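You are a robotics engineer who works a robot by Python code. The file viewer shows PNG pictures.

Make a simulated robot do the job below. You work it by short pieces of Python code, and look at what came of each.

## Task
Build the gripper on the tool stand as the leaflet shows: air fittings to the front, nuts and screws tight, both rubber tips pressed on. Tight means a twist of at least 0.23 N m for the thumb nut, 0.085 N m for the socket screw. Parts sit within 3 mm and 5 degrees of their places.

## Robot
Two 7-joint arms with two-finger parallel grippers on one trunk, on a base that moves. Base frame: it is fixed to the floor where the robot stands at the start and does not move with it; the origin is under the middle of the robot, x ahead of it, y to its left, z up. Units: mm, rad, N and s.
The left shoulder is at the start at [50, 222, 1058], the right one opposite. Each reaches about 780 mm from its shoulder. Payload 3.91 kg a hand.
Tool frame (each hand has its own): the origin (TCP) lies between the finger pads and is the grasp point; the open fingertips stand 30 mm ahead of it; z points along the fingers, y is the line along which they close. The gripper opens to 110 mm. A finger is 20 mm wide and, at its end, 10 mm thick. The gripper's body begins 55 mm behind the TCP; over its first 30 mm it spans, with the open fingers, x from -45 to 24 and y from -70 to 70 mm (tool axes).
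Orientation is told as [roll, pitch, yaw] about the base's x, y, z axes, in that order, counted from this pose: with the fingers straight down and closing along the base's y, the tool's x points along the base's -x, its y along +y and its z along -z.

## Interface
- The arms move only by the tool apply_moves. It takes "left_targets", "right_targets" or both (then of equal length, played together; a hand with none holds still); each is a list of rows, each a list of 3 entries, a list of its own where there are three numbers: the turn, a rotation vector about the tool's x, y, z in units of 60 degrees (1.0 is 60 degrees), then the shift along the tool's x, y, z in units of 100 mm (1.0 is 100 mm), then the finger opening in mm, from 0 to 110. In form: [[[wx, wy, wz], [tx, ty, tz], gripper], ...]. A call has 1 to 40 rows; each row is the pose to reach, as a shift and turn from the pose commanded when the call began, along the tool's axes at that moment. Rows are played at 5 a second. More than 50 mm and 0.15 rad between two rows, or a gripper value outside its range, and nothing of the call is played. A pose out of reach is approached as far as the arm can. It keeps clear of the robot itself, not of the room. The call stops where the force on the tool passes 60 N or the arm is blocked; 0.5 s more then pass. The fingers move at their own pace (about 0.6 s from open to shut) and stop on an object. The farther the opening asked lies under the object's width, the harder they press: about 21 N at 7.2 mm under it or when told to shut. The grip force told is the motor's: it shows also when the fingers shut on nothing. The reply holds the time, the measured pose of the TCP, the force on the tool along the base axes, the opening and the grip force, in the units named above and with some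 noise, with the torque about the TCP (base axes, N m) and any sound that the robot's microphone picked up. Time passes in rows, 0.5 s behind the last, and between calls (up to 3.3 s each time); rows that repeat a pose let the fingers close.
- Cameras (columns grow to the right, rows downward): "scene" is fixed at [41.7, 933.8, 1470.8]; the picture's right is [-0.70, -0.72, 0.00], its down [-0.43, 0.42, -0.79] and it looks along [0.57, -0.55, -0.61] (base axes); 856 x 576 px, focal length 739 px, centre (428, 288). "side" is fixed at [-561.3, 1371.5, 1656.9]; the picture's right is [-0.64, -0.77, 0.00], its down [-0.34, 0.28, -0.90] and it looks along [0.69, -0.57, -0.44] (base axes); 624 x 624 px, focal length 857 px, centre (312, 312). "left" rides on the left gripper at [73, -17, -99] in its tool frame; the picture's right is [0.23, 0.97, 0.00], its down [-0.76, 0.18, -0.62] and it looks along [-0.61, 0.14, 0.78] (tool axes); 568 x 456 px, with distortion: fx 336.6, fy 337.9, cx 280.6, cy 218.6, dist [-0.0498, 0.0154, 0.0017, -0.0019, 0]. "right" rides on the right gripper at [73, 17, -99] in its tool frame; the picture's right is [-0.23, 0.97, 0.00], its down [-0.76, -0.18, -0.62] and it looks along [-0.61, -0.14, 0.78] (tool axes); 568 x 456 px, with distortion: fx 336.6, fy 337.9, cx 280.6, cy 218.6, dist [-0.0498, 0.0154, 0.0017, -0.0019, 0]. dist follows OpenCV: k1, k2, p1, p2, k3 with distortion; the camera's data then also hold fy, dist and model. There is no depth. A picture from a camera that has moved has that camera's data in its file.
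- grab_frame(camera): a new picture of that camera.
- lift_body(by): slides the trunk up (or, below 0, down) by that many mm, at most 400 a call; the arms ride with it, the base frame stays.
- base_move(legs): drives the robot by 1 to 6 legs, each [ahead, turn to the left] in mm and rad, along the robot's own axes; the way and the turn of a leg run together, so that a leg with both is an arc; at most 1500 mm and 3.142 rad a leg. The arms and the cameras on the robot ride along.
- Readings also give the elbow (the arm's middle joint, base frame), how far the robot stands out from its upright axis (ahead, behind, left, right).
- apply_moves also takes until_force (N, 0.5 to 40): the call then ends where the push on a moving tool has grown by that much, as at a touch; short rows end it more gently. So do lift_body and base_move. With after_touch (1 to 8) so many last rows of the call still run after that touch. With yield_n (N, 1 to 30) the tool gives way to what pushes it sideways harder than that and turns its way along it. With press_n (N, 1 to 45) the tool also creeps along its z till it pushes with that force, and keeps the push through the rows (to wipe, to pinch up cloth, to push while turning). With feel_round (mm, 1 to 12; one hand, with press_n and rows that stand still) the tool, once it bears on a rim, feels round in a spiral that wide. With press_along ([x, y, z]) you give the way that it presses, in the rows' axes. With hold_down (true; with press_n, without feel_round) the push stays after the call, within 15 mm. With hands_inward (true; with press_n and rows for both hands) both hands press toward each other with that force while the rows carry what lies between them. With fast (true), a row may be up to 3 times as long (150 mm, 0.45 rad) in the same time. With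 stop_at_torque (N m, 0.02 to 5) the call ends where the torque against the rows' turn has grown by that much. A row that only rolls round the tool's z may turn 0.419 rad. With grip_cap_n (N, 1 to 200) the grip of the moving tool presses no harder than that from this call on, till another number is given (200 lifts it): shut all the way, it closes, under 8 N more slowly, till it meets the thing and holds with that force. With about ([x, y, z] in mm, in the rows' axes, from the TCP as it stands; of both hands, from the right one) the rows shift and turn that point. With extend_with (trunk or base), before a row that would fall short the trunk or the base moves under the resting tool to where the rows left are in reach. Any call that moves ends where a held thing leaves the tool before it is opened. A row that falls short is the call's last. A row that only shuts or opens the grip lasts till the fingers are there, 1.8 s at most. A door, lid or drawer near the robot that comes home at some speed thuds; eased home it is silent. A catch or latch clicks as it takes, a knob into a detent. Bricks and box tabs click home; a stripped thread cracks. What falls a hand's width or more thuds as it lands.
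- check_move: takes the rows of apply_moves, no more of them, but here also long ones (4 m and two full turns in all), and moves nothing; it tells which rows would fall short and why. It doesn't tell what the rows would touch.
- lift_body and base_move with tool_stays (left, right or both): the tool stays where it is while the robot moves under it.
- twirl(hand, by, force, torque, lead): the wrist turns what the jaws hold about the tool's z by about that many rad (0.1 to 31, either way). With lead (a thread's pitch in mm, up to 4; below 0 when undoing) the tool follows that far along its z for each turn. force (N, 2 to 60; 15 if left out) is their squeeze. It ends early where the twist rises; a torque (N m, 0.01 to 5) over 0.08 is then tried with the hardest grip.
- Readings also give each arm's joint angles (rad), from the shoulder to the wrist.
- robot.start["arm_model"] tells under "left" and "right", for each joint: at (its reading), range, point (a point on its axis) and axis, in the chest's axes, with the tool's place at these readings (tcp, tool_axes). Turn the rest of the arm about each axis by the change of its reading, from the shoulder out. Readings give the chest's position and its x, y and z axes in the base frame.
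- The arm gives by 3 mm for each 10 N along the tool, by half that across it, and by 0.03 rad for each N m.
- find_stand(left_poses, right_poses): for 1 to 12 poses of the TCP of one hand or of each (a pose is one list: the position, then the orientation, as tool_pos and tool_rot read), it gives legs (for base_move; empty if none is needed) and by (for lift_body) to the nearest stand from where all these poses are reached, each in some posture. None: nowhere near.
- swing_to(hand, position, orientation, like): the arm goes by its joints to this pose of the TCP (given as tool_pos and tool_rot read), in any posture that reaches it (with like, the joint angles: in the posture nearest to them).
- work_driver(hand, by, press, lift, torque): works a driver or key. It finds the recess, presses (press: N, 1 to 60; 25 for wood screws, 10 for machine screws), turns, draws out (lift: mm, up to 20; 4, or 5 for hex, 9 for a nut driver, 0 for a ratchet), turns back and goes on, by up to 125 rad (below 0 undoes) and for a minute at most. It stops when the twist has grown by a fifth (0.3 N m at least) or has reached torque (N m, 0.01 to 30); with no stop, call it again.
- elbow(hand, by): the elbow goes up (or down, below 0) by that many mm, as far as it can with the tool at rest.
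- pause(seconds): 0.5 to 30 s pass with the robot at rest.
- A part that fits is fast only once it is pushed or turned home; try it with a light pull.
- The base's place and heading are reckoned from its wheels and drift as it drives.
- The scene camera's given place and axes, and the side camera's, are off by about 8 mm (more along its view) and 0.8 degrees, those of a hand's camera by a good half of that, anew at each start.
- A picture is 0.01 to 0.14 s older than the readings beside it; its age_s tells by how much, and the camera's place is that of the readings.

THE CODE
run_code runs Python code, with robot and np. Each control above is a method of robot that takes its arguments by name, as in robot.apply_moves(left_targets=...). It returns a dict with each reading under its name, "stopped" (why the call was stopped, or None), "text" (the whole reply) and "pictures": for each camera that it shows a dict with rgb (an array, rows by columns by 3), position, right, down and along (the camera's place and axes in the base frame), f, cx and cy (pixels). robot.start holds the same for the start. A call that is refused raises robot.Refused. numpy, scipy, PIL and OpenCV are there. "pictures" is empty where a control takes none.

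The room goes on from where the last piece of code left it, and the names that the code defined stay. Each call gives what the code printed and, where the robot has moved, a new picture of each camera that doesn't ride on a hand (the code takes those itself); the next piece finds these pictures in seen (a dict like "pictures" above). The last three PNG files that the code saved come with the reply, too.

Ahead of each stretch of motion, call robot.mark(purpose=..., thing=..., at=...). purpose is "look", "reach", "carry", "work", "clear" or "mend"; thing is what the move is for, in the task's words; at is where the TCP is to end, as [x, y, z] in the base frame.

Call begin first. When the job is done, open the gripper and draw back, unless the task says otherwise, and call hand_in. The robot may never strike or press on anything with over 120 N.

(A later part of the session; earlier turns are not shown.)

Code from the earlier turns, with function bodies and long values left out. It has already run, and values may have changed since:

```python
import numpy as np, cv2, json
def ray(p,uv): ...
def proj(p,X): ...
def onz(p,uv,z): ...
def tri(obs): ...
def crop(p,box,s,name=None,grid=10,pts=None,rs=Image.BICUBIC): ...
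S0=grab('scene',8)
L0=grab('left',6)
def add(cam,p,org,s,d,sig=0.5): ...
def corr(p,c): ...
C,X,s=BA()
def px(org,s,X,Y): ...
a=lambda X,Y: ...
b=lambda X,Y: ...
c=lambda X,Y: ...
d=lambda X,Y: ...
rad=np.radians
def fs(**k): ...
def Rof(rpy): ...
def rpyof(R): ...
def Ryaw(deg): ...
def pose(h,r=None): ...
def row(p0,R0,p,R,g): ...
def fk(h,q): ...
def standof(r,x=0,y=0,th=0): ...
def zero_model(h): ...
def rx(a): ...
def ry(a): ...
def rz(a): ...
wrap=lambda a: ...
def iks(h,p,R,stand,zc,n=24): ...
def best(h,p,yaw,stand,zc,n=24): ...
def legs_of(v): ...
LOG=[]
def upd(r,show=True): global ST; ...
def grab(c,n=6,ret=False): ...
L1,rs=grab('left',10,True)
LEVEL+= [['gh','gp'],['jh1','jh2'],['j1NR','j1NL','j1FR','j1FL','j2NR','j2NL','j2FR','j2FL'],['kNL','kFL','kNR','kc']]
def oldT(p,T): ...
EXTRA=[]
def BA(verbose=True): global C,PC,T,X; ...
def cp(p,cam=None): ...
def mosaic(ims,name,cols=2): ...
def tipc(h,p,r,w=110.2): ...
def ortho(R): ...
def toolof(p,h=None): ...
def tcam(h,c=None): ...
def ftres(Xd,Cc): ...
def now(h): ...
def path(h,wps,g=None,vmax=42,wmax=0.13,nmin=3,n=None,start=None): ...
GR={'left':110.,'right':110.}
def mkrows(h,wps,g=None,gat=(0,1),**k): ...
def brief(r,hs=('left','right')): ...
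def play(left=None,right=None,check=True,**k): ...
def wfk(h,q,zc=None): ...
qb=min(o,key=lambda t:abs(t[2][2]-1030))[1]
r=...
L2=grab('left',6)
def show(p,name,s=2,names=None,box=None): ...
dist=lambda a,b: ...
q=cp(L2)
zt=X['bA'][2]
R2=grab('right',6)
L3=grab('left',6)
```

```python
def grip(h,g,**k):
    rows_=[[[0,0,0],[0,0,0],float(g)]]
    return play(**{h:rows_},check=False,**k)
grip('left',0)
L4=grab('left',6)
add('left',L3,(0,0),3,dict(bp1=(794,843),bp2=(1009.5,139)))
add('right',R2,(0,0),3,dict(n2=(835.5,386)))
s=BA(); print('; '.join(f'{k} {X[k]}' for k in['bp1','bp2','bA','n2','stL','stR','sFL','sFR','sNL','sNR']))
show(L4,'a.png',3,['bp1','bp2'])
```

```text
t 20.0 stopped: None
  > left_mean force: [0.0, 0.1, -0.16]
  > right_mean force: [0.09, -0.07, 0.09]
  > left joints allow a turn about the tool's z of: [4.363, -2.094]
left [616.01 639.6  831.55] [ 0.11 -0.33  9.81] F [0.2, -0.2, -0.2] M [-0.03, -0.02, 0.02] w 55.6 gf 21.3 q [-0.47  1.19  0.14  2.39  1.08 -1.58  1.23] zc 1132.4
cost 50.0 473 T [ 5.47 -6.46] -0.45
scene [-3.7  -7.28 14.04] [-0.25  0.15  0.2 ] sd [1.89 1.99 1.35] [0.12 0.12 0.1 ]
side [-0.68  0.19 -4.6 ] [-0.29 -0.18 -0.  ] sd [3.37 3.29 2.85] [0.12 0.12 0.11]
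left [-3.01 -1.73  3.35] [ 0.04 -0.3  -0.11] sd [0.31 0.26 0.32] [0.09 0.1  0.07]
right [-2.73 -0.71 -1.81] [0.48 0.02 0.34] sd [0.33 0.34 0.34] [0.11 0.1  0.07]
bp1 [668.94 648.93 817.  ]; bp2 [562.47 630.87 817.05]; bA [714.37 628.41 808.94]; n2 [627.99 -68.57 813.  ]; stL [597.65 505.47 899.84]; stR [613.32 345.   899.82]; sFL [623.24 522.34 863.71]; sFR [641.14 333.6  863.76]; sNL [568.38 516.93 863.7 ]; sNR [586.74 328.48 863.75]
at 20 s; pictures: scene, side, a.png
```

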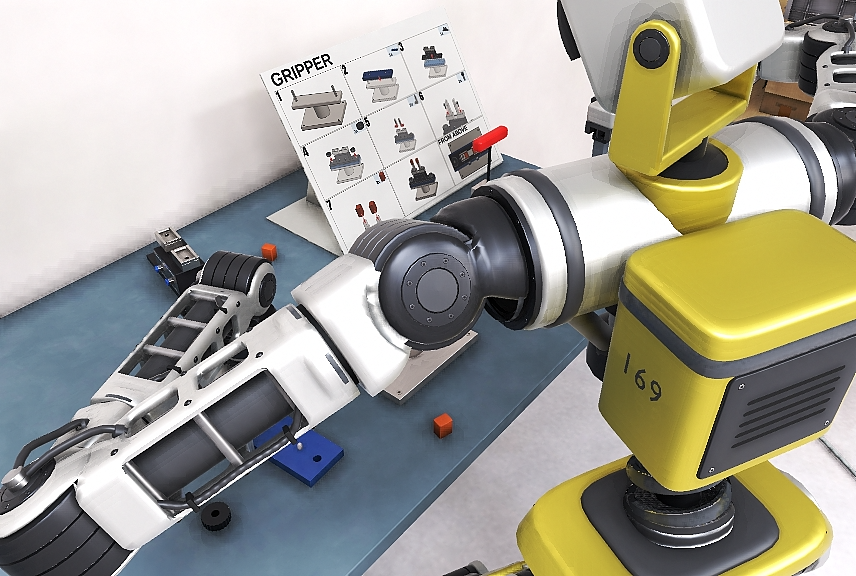

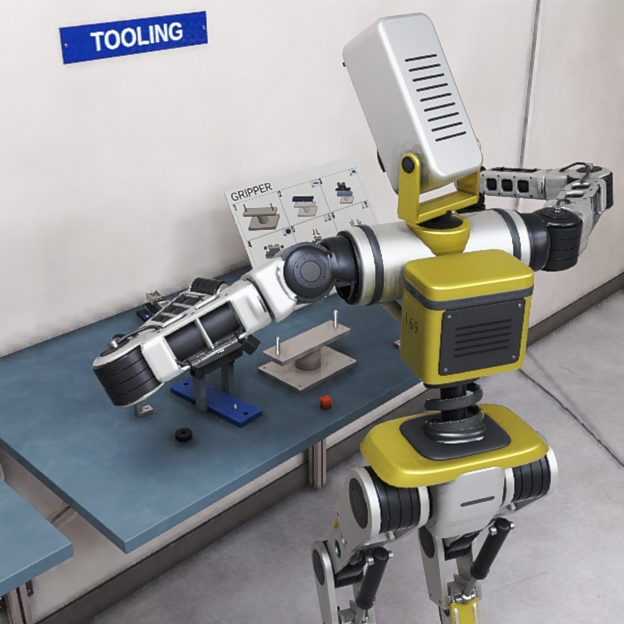

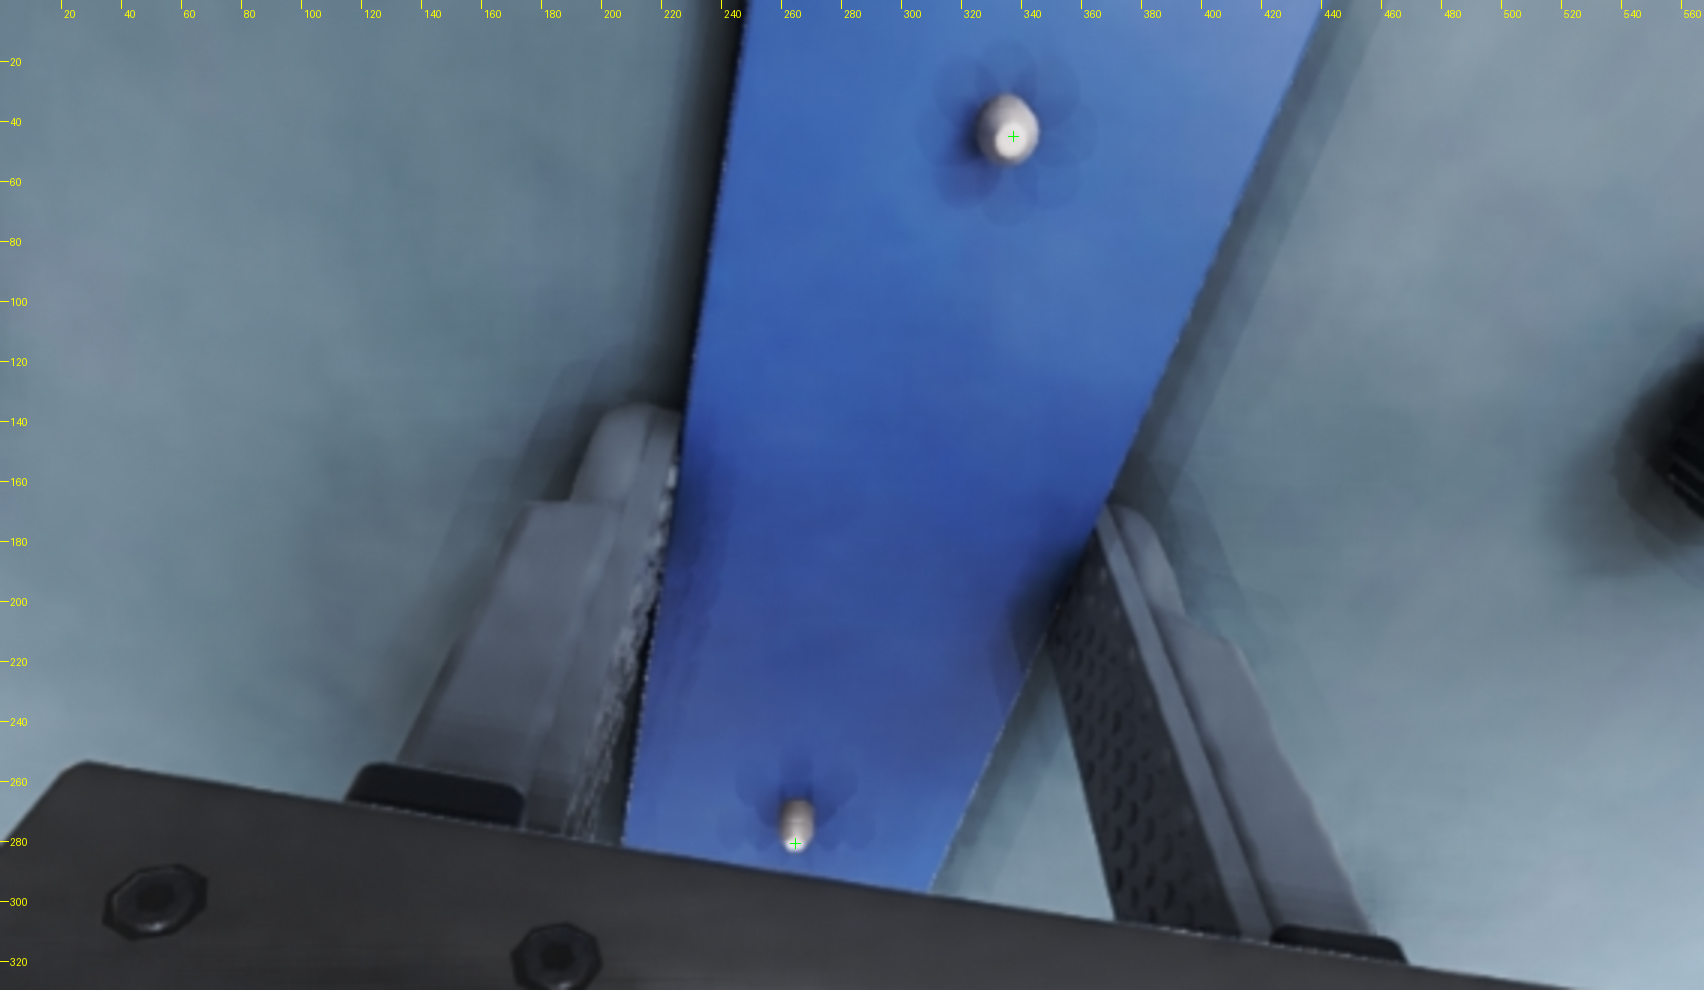

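```python
robot.mark(purpose='carry',thing='blue adapter plate',at=[605,425,896])
play(left=mkrows('left',[([618,640,880],9.8),([655,575,955],38),([655,430,965],95.5)]))
L5=grab('left',6)
show(L5,'a.png',3,['stL','sFL','sNL','pNL','qNL','t1','n1','pFL','qFL'])
```

```text
NOT PLAYED: left hand would fall short: row 14, 15 (row 14: joint 2, 7 at its end (1 is at the shoulder); short by 13.0 mm and 0.07 rad; another posture of the arm reaches the last pose; with extend_with the robot looks for a place from which the rows are in reach)
at 20 s; pictures: scene, side, a.png
```

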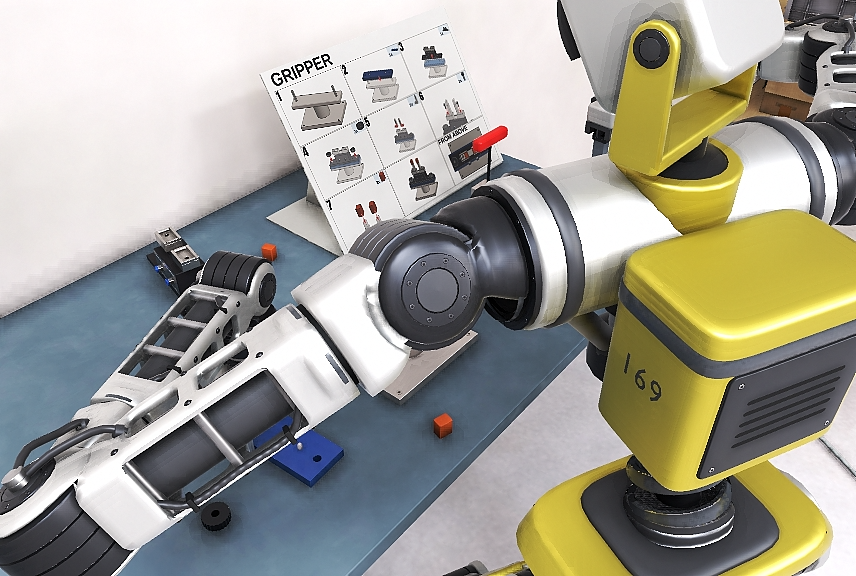

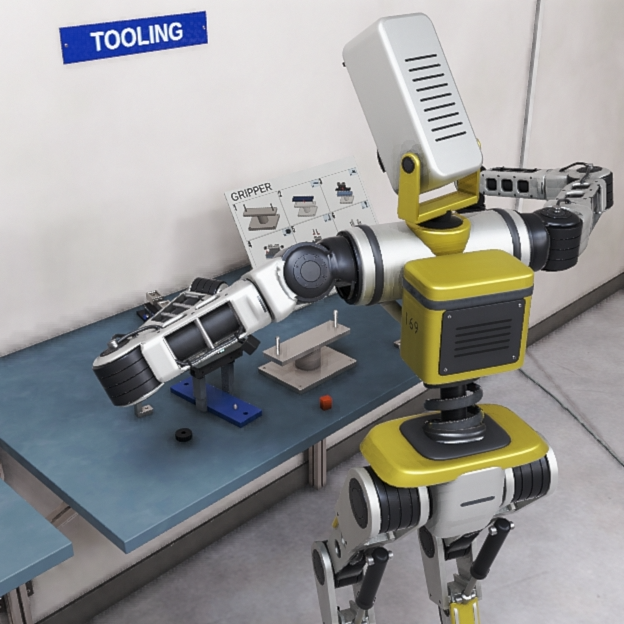

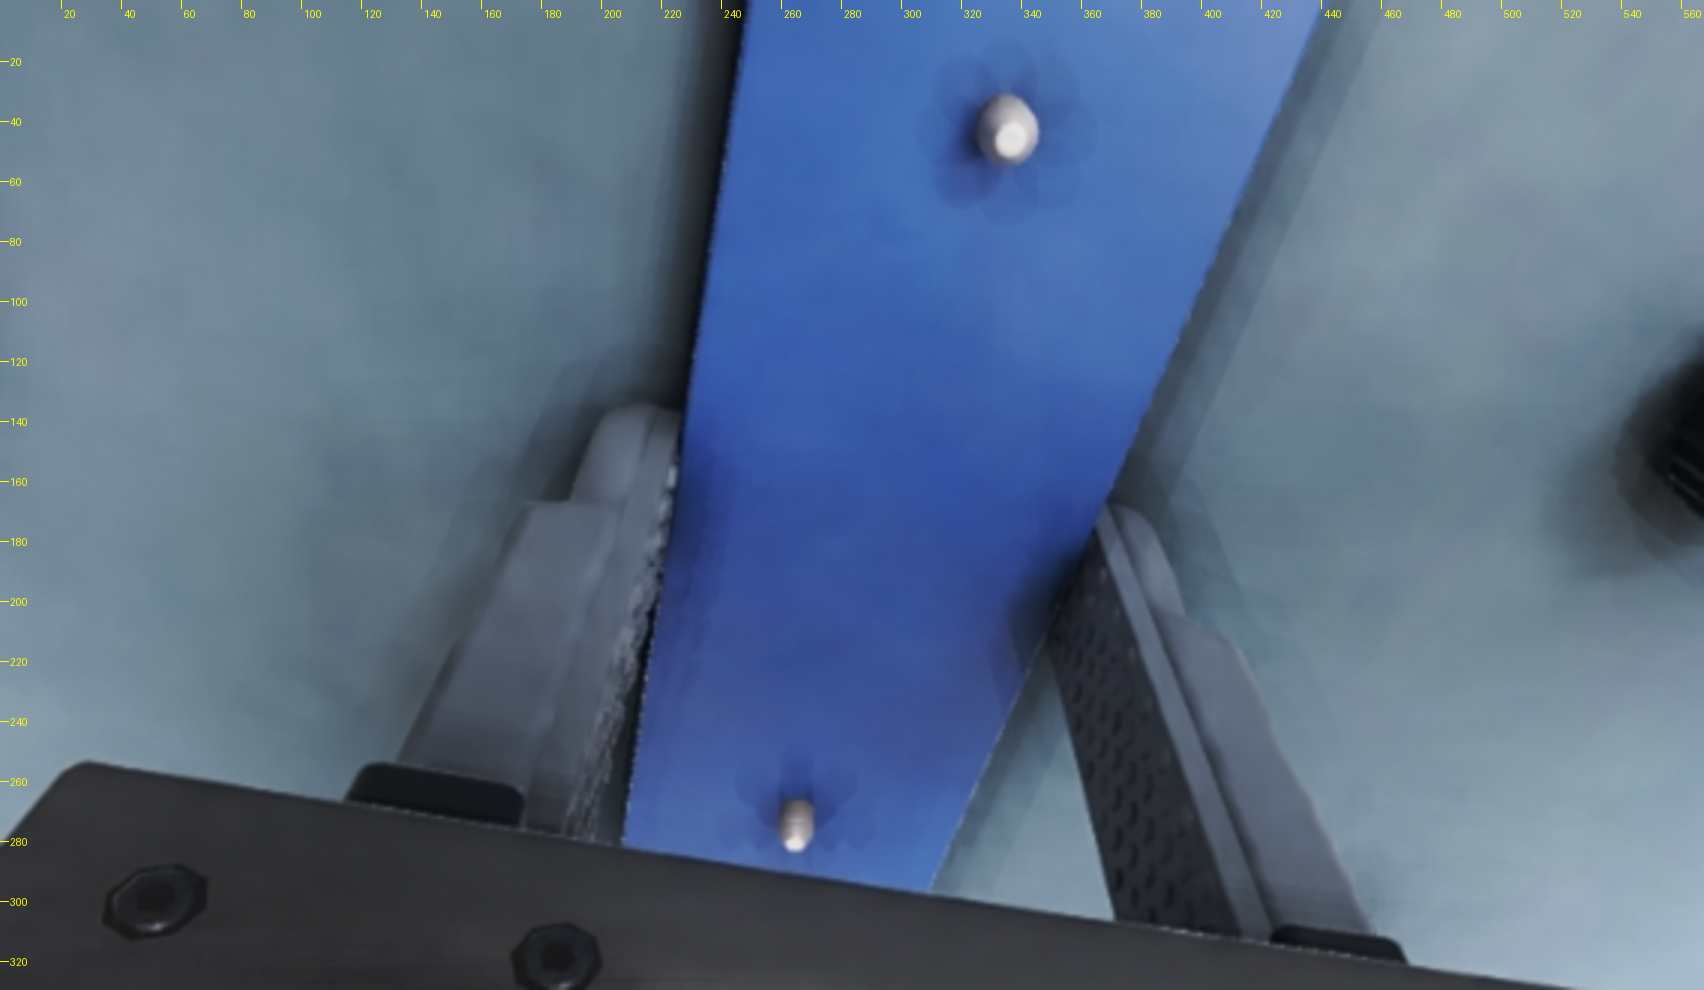

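```python
def camat(h,p,R):
    R=Ryaw(R) if np.isscalar(R) else R
    q=tcam(h); q=dict(q); q['position']=np.array(p)+R@q['position']
    for k in('right','down','along'): q[k]=R@q[k]
    return q
for p_,yw in [((640,540,960),-50),((650,520,960),-60),((655,500,960),-65),((650,500,960),-75),((660,480,960),-84),((665,470,960),-70)]:
    print(p_,yw,proj(camat('left',p_,yw),[X[k] for k in('stL','stR','sFR','sNR','sNL')]).round().tolist())
rl=mkrows('left',[([618,640,880],9.8),([645,590,950],-15),([655,500,960],-65),([606,425,945],-84.5),([606,425,895],-84.5)]); print(len(rl),robot.check_move(left_targets=rl)['text'])
```

```text
(640, 540, 960) -50 [[179.0, 115.0], [38.0, 270.0], [87.0, 262.0], [21.0, 224.0], [169.0, 31.0]]
(650, 520, 960) -60 [[185.0, 90.0], [78.0, 278.0], [125.0, 267.0], [58.0, 237.0], [165.0, 9.0]]
(655, 500, 960) -65 [[194.0, 56.0], [100.0, 272.0], [147.0, 261.0], [79.0, 233.0], [168.0, -23.0]]
(650, 500, 960) -75 [[193.0, 80.0], [142.0, 294.0], [185.0, 278.0], [119.0, 260.0], [160.0, 9.0]]
(660, 480, 960) -84 [[171.0, 44.0], [163.0, 287.0], [207.0, 269.0], [140.0, 258.0], [134.0, -18.0]]
(665, 470, 960) -70 [[195.0, -19.0], [115.0, 251.0], [165.0, 241.0], [92.0, 215.0], [162.0, -94.0]]
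18 every row is in reach
at 20 s; pictures: scene, side
```

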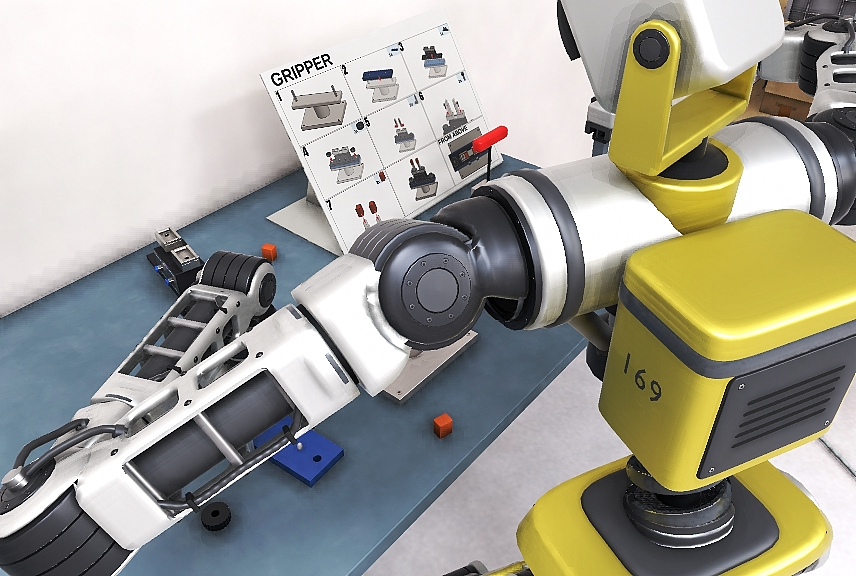

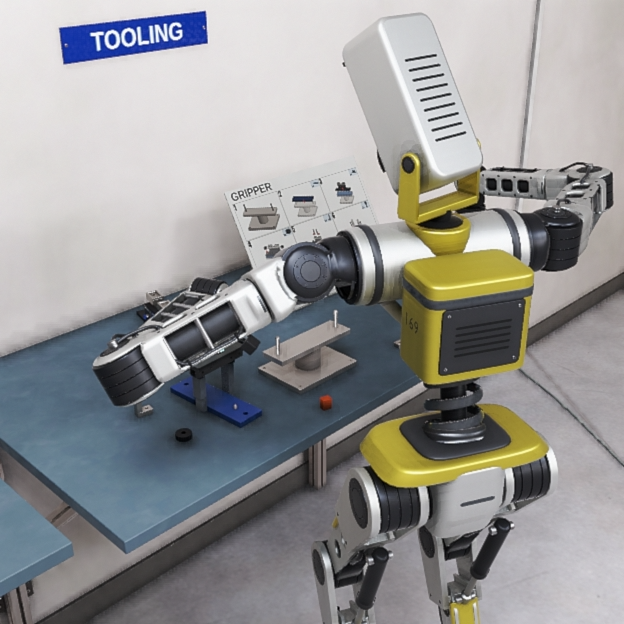

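```python
robot.mark(purpose='carry',thing='blue adapter plate',at=[605,425,896])
play(left=mkrows('left',[([618,640,880],9.8),([645,590,955],-15),([657,494,975],-66)]))
L5=grab('left',6)
show(L5,'a.png',3,['stL','stR','sFL','sNL','sFR','sNR','pNR','qNR','pFL','qFL','pFR','qFR','f2top','sc1','n2','kc'])
```

```text
t 23.3 stopped: None
  > left joints allow a turn about the tool's z of: [3.316, -2.793]
left [657.12 496.56 976.06] [ -0.01  -0.05 -66.22] F [-0.2, -0.2, -2.4] M [-0.04, 0.0, -0.01] w 55.6 gf 21.3 q [-0.71  2.31  0.71  2.23  1.94 -1.14  0.28] zc 1128.9
at 23 s; pictures: scene, side, a.png
```

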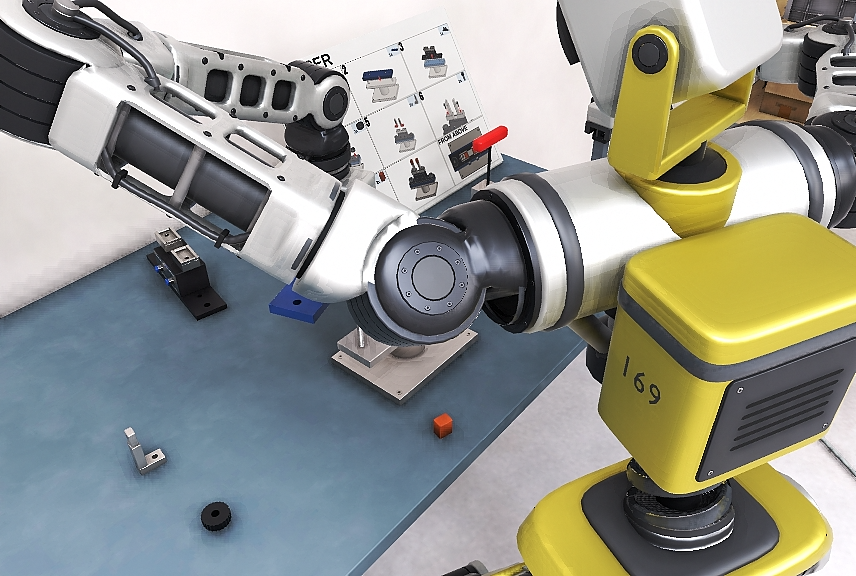

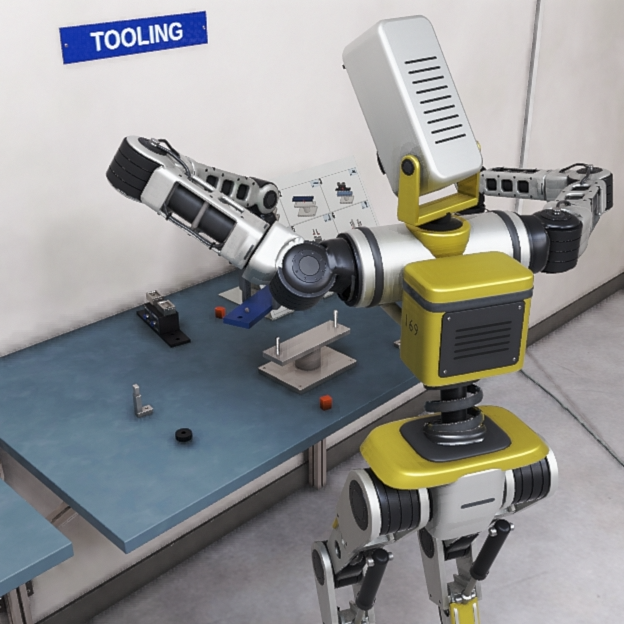

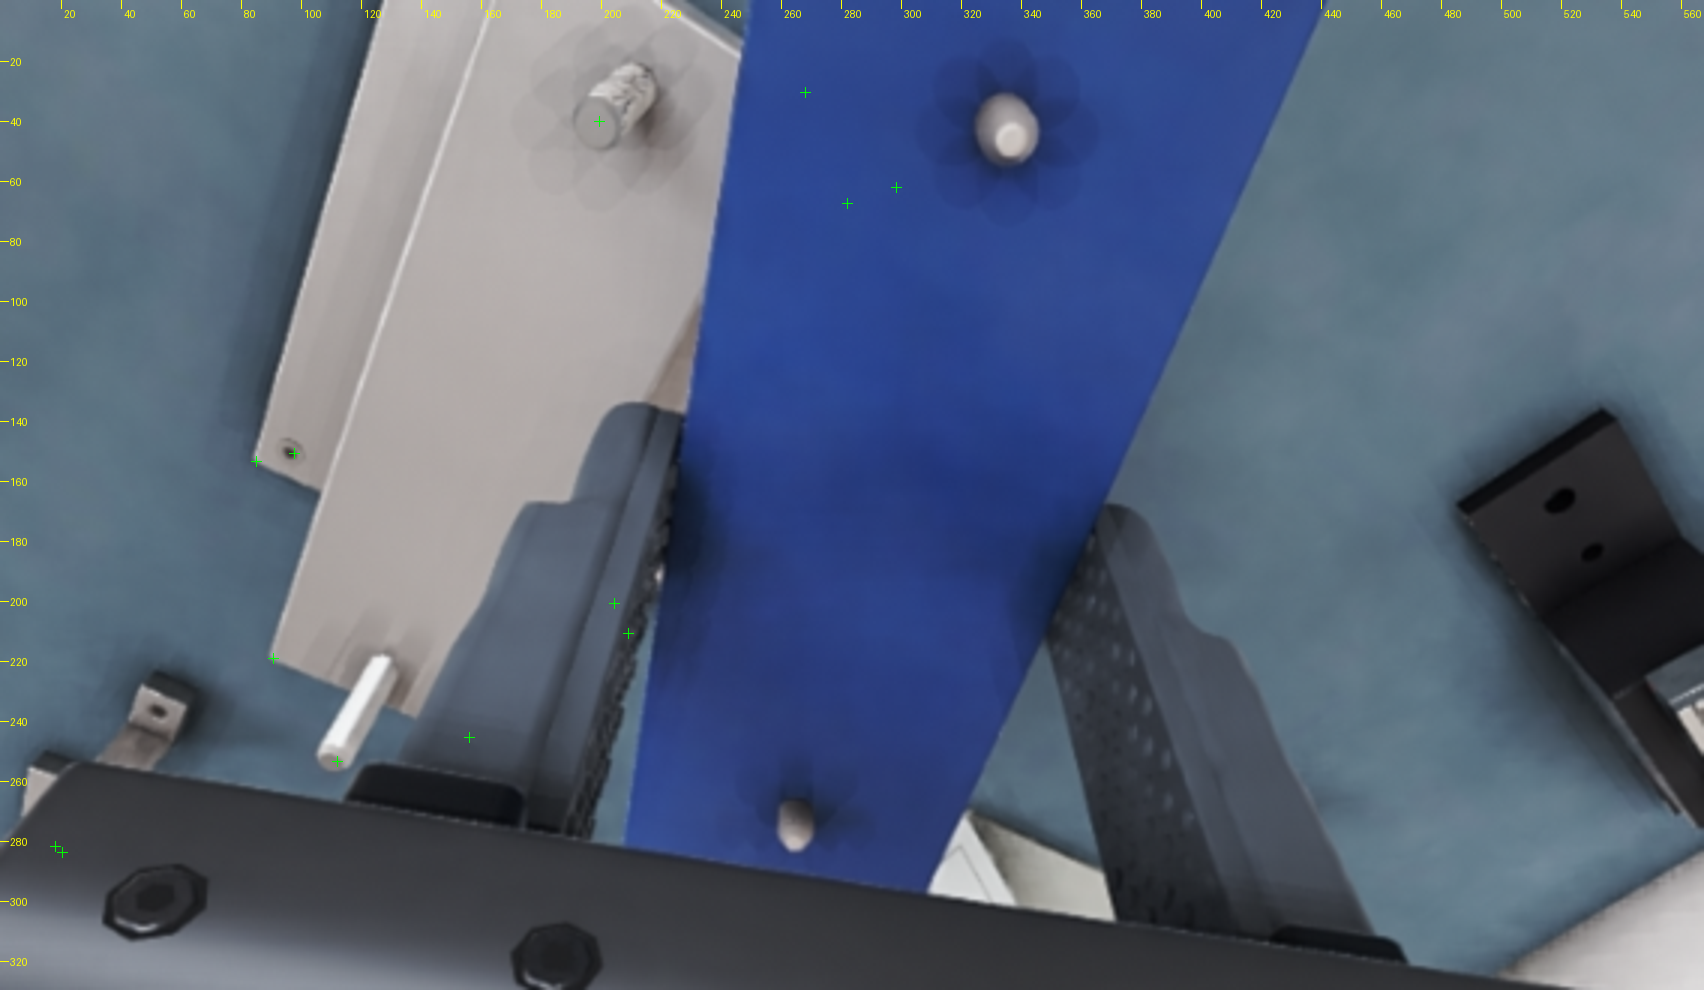

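```python
add('left',L5,(0,0),3,dict(stL=(596.5,124),stR=(334,758.5),sNR=(270,658),pNR=(254,462),qNR=(290,452),f2hole=(157,711),gh=(1559,500),gp=(1592,552)),0.4)
EXTRA.append(lambda Xd,Cc:np.array([np.linalg.norm(Xd['stL']-Xd['stR'])-160,np.linalg.norm(Xd['bh1']-Xd['bh2'])-160])/0.3)
s=BA(); print('; '.join(f'{k} {X[k]}' for k in X))
print([ (k,np.round(v[:3],2).tolist(),np.round(v[3:]*1000,1).tolist()) for k,v in zip(range(20),PC.values())])
q=cp(L5); zs=X['sNR'][2]
e=[onz(q,px((0,0),3,*v),zs) for v in[(493,0),(270,658)]]; print(e,np.degrees(np.arctan2(*(e[0]-e[1])[[1,0]])))
print('studs',(X['stL']+X['stR'])/2,np.degrees(np.arctan2(*(X['stL']-X['stR'])[[1,0]])))
mosaic([show(L5,None,12,['stL'],(175,10,235,70)),show(L5,None,12,['stR','sNR'],(80,205,140,265))],'a.png')
# plate in the tool frame
tq=tcam('left')
def intool(h,uv,z):
    o,d_=ray(tcam(h),uv); return o+d_*(z-o[2])/d_[2]
zp=toolof(L4)[0][2]-X['bp1'][2]
print(zp,intool('left',px((0,0),3,794,843),zp),intool('left',px((0,0),3,1010.5,139),zp))
```

```text
cost 55.4 497 T [ 5.24 -6.27] -0.45
scene [-2.26 -7.03 14.19] [-0.22  0.08  0.26] sd [1.79 1.9  1.27] [0.12 0.11 0.1 ]
side [ 0.55  0.74 -4.24] [-0.26 -0.22  0.04] sd [3.31 3.24 2.7 ] [0.12 0.12 0.11]
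left [-2.87 -1.83  3.43] [ 0.01 -0.34 -0.15] sd [0.26 0.25 0.3 ] [0.08 0.08 0.06]
right [-2.82 -0.63 -1.99] [0.5  0.04 0.36] sd [0.33 0.32 0.34] [0.11 0.1  0.07]
bA [714.32 628.27 809.26]; bB [704.8  683.4  809.29]; bC [517.56 650.96 809.27]; bD [527.08 596.72 809.19]; bh1 [695.48 653.18 809.29]; bh2 [537.74 626.7  809.31]; bp1 [668.93 648.83 817.1 ]; bp2 [562.51 630.78 817.15]; f1hole [671.02 753.86 807.72]; f1top [672.67 769.8  860.79]; f2hole [554.23 217.03 807.76]; f2top [554.74 200.64 860.76]; gh [870.94 563.83 806.44]; gp [896.9  560.43 806.45]; j1FL [940.69 568.34 867.27]; j1FR [937.36 541.85 867.29]; j1NL [902.33 573.21 867.28]; j1NR [898.73 546.85 867.28]; j2FL [1002.2   560.61  867.3 ]; j2FR [998.79 533.87 867.3 ]; j2NL [963.68 565.69 867.27]; j2NR [960.22 539.02 867.28]; jh1 [913.32 558.12 864.01]; jh2 [986.36 548.77 864.02]; kFL [785.21 100.15 842.97]; kNL [745.53  97.54 842.97]; kNR [748.84  58.14 842.96]; kc [767.03  79.07 842.97]; n1 [552.77 748.25 813.06]; n2 [627.88 -68.47 813.03]; pFL [656.4  510.34 809.5 ]; pFR [671.76 351.13 809.55]; pNL [537.21 498.76 809.57]; pNR [552.77 340.2  809.5 ]; qFL [649.02 500.13 809.57]; qFR [662.21 358.96 809.56]; qNL [548.05 490.8  809.58]; qNR [560.61 349.86 809.65]; sFL [623.12 522.29 864.13]; sFR [640.91 333.77 864.19]; sNL [567.95 516.93 864.13]; sNR [586.2  328.58 864.2 ]; sc1 [541.35 133.41 819.41]; sc2 [545.92  83.64 819.39]; stL [597.61 505.02 899.98]; stR [612.45 345.7  899.99]; t1 [470.51 492.34 820.92]; t2 [910.48 427.44 820.94]; wFL [557.08 159.96 808.  ]; wFR [566.39  60.41 807.99]; wNL [521.4  156.79 808.  ]; wNR [530.45  57.43 807.97]
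[(0, [-0.01, -0.02, 0.01], [-0.0, 0.0, 0.1]), (1, [0.0, 0.0, -0.0], [-0.1, -0.0, 0.0]), (2, [0.16, 0.06, -0.12], [-0.5, 1.4, 0.1]), (3, [-0.12, -0.0, 0.13], [-0.1, -1.2, -0.2]), (4, [-0.1, -0.07, -0.36], [0.8, -0.7, 0.0]), (5, [0.27, -0.02, -0.29], [0.4, 1.7, 0.7]), (6, [-0.88, -0.01, 0.55], [-0.0, -1.3, 0.1]), (7, [0.15, -0.1, -0.28], [0.0, 0.1, 0.1]), (8, [0.08, -0.02, -0.0], [0.0, 0.2, 0.0]), (9, [0.1, -0.1, 0.23], [0.1, 0.0, -0.7])]
[array([570.59, 501.66, 864.2 ]), array([586.15, 328.5 , 864.2 ])] 95.13664361502589
studs [605.03 425.36 899.99] 95.31947627151573
14.45388074262928 [-53.13  -0.2   14.45] [53.98  0.32 14.45]
at 23 s; pictures: a.png
```

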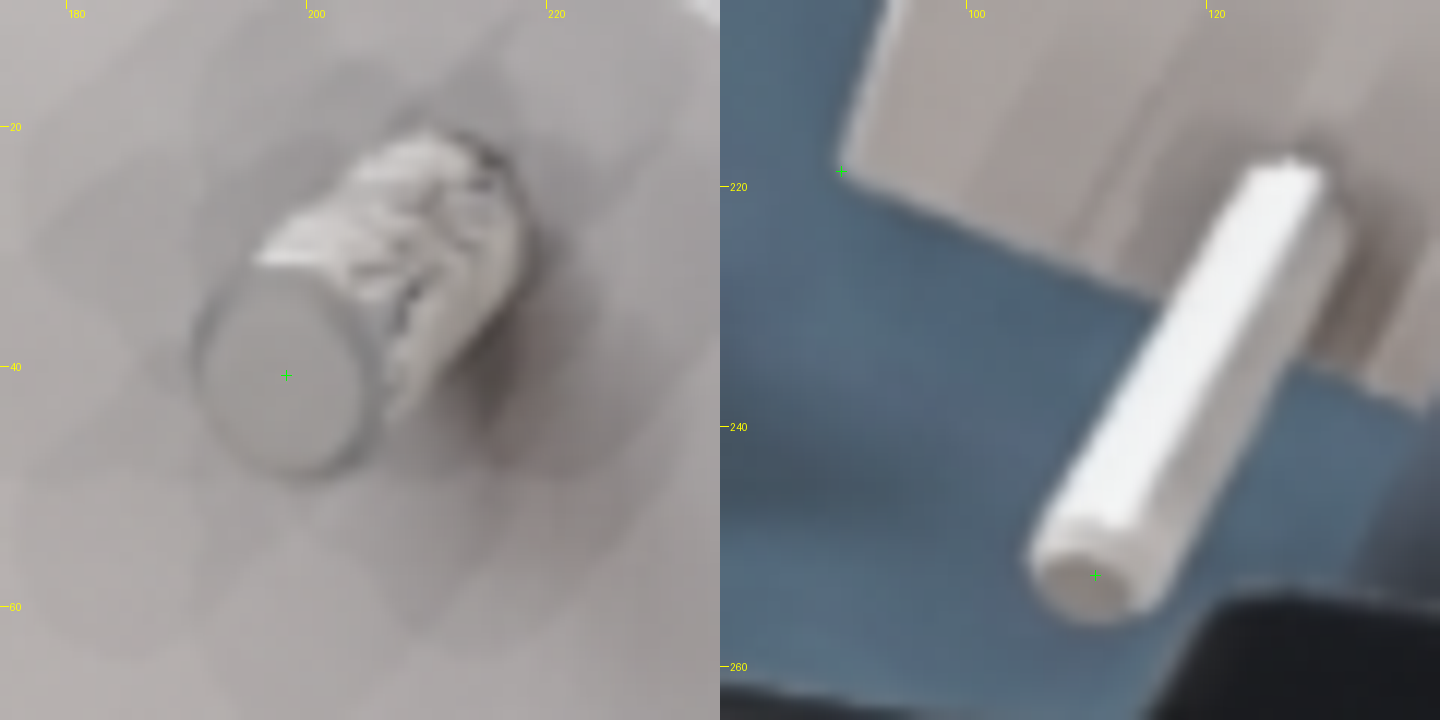

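```python
Rpick=toolof(L4)[1]; yawp=np.degrees(rpyof(Rpick)[2])
Rpl=rz(rad(-84.55-yawp))@Rpick
play(left=mkrows('left',[([615,437,950],rz(rad(2))@Rpl),([605.0,424.9,939],Rpl)],vmax=30))
print(np.degrees(rpyof(Rpl)))
L6=grab('left',4)
show(L6,'a.png',3,['stL','stR','sFL','sNL','sFR','sNR','pNR','qNR','pFL','qFL','pFR','qFR','f2top','sc1','n2','kc','f2hole'])
```

```text
t 25.0 stopped: None
  > left joints allow a turn about the tool's z of: [3.316, -2.618]
left [606.02 425.57 938.65] [  0.25  -0.45 -84.47] F [0.8, -0.7, -2.5] M [0.03, 0.02, 0.0] w 55.6 gf 20.8 q [-0.94  2.57  0.89  2.26  1.82 -1.02  0.34] zc 1130.7
[  0.11  -0.33 -84.55]
at 25 s; pictures: scene, side, a.png
```

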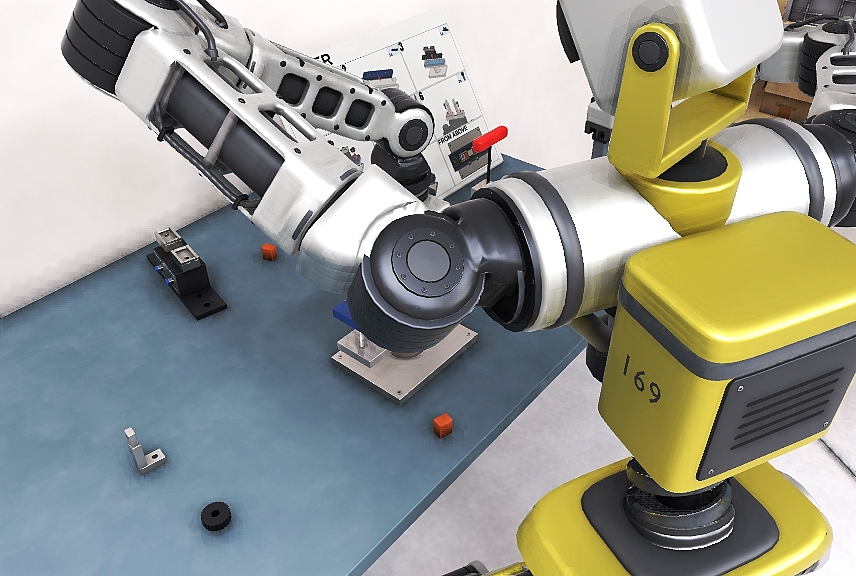

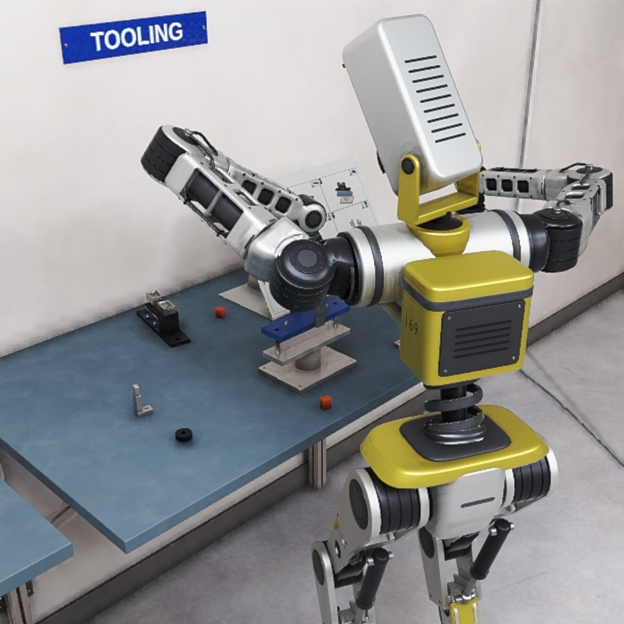

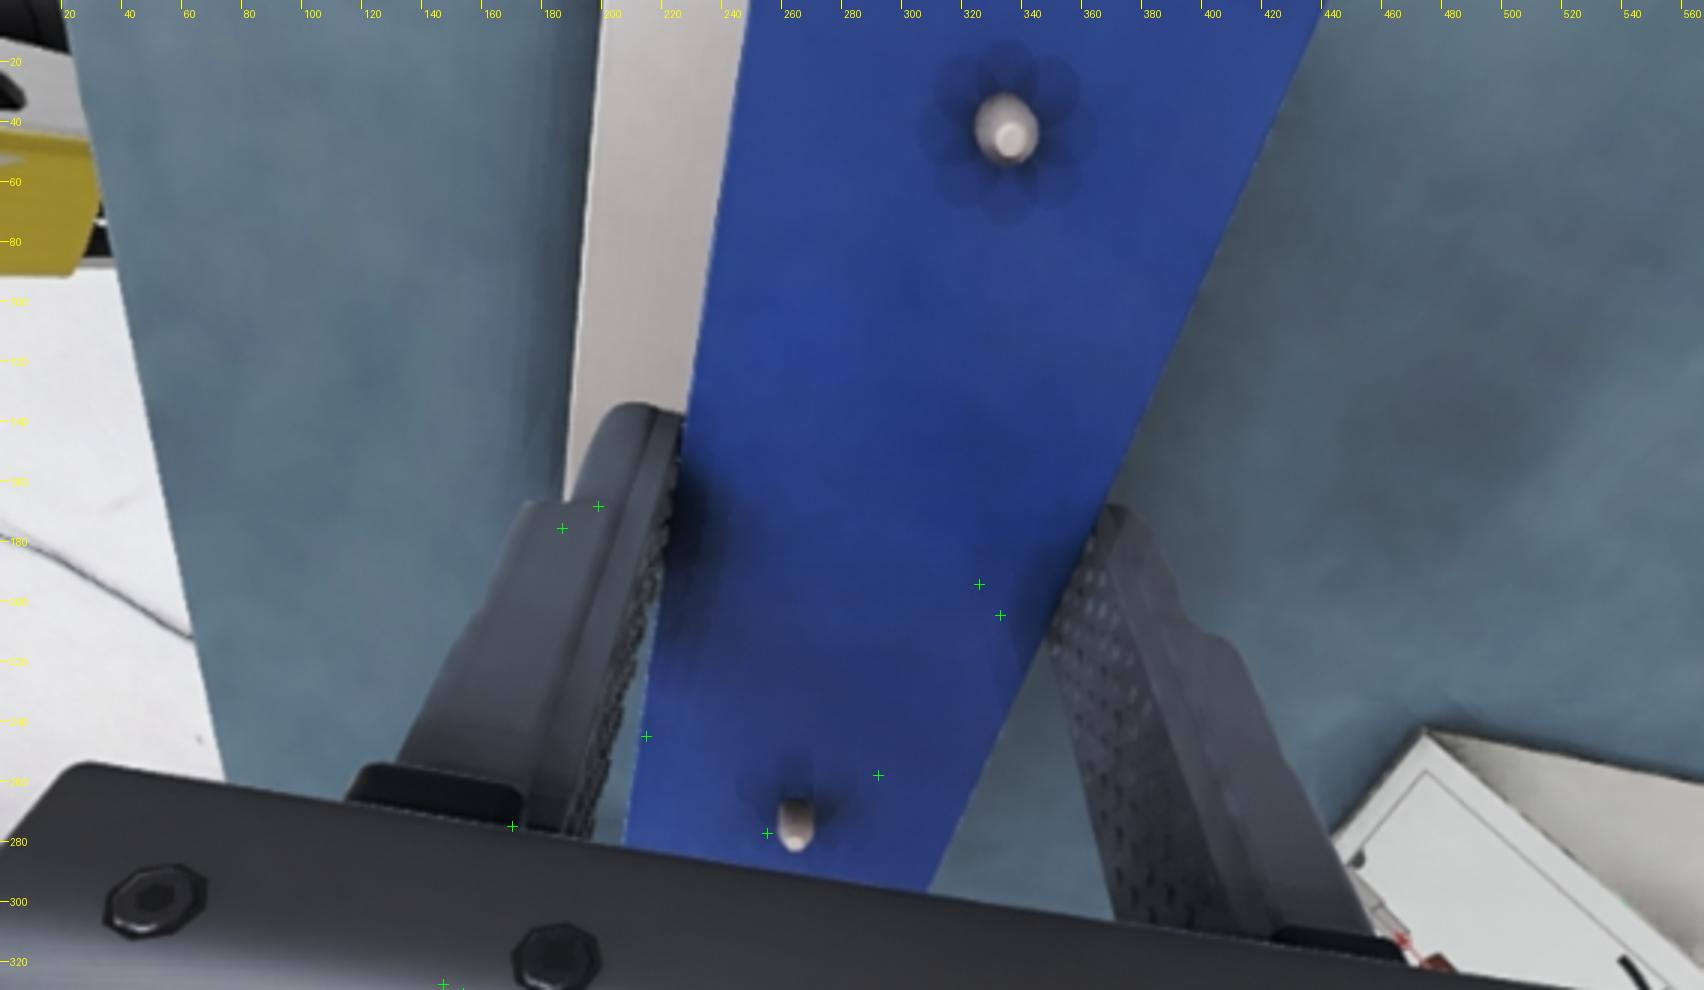

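```python
print(now('right')[0],toolof(R2)[0])
def seq(h,ps,g=None):
    p0,R0=now(h); return [row(p0,R0,p,Ryaw(R) if np.isscalar(R) else R,GR[h] if g is None else g) for p,R in ps]
zs_=[938,936.5,935,933.5,932,930.5,929,927,924,920,916]
r=play(left=seq('left',[([605.0,424.9,z],Rpl) for z in zs_]),until_force=4)
print(now('right')[0])
```

```text
[627.14 -64.65 896.93] [627.1  -64.98 896.46]
t 27.7 stopped: stopped in row 11 (left hand): the force on the tool changed by as much as was asked; the commanded pose now lies on the row's line, as far along as the tool got
  > left joints allow a turn about the tool's z of: [3.316, -2.618]
  > stopped in row 11 (left hand): the force on the tool changed by as much as was asked; the commanded pose now lies on the row's line, as far along as the tool got
left [604.97 423.04 921.79] [  0.21  -0.42 -84.45] F [0.6, 0.4, -3.8] M [0.0, -0.03, -0.04] w 55.6 gf 20.6 q [-1.01  2.57  0.91  2.26  1.74 -1.03  0.38] zc 1131.0
[627.12 -64.67 896.82]
at 28 s; pictures: scene, side
```

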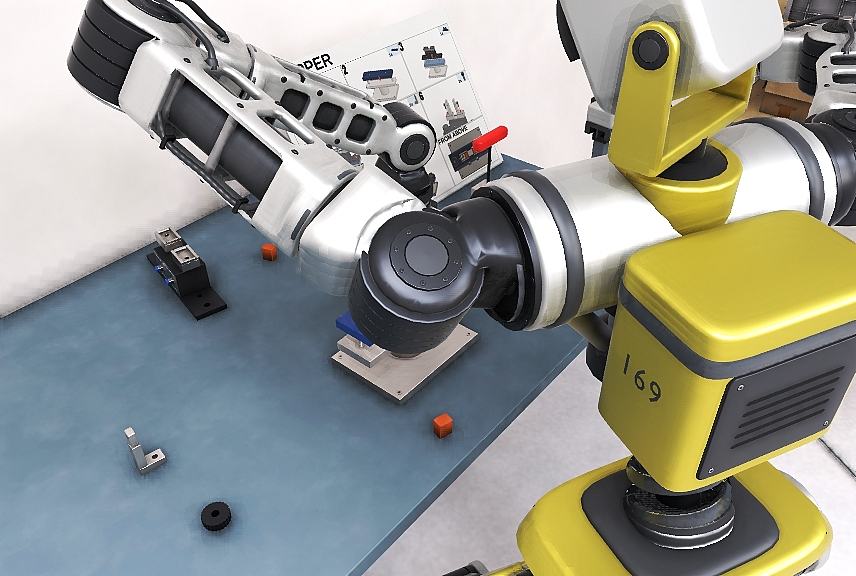

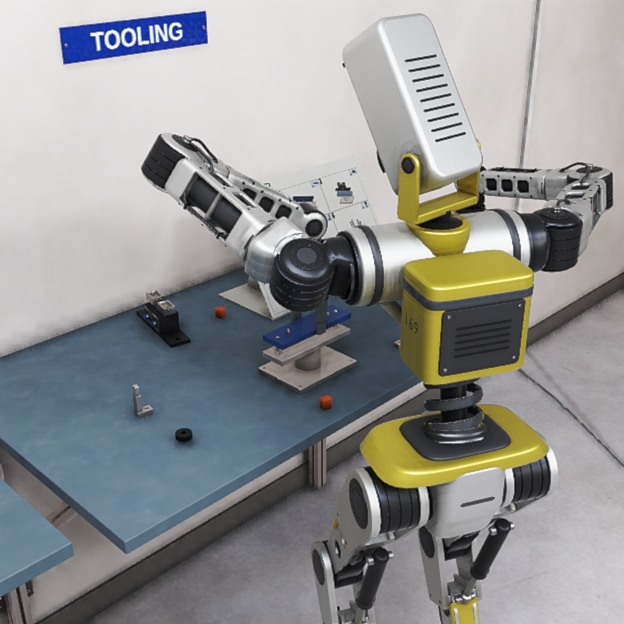

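```python
L7=grab('left',4); D2=grab('side',6)
print(LOG[-1])
mosaic([show(L7,None,2,['stL','stR']),crop(D2,(250,290,370,380),8,None)],'a.png',1)
print(robot.check_move(left_targets=seq('left',[([605.0,424.5,z],Rpl) for z in (915,905,896)]))['text'])
```

```text
clock: 27.7
left_tool_pos: [603.0, 423.1, 922.8]
left_tool_rot: [0.002, -0.008, -1.474]
left_wrist_force: [0.6, 0.4, -3.8]
left_wrist_torque: [0.0, -0.03, -0.04]
left_gripper_width: 55.6
left_finger_force: 20.6
left_joint angles: [-1.014, 2.569, 0.906, 2.264, 1.74, -1.026, 0.382]
left_elbow: [651.7, 670.6, 1257.5]
right_tool_pos: [627.5, -64.3, 899.4]
right_tool_rot: [0.0, 0.002, -0.002]
right_wrist_force: [0.1, 0.1, -0.4]
right_wrist_torque: [0.0, 0.0, -0.03]
right_gripper_width: 60.1
right_finger_force: 0.0
right_joint angles: [1.59, 0.883, -1.744, 1.374, 1.613, -1.417, 0.122]
right_elbow: [340.8, -79.2, 1133.3]
left joints allow a turn about the tool's z of: [3.316, -2.618]
trunk travel left (down, up): [-372.0, 110.0]
robot x, y, heading: [263.3, 419.3, -0.369]
stands out: [563.0, 293.0, 441.0, 503.0]
chest position: [261.7, 424.0, 1131.0]
chest axes: [[0.9333, -0.3591, -0.0003], [0.3591, 0.9333, -0.0002], [0.0003, 0.0001, 1.0]]
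stopped in row 11 (left hand): the force on the tool changed by as much as was asked; the commanded pose now lies on the row's line, as far along as the tool got
every row is in reach
at 28 s; pictures: scene, side, a.png
```

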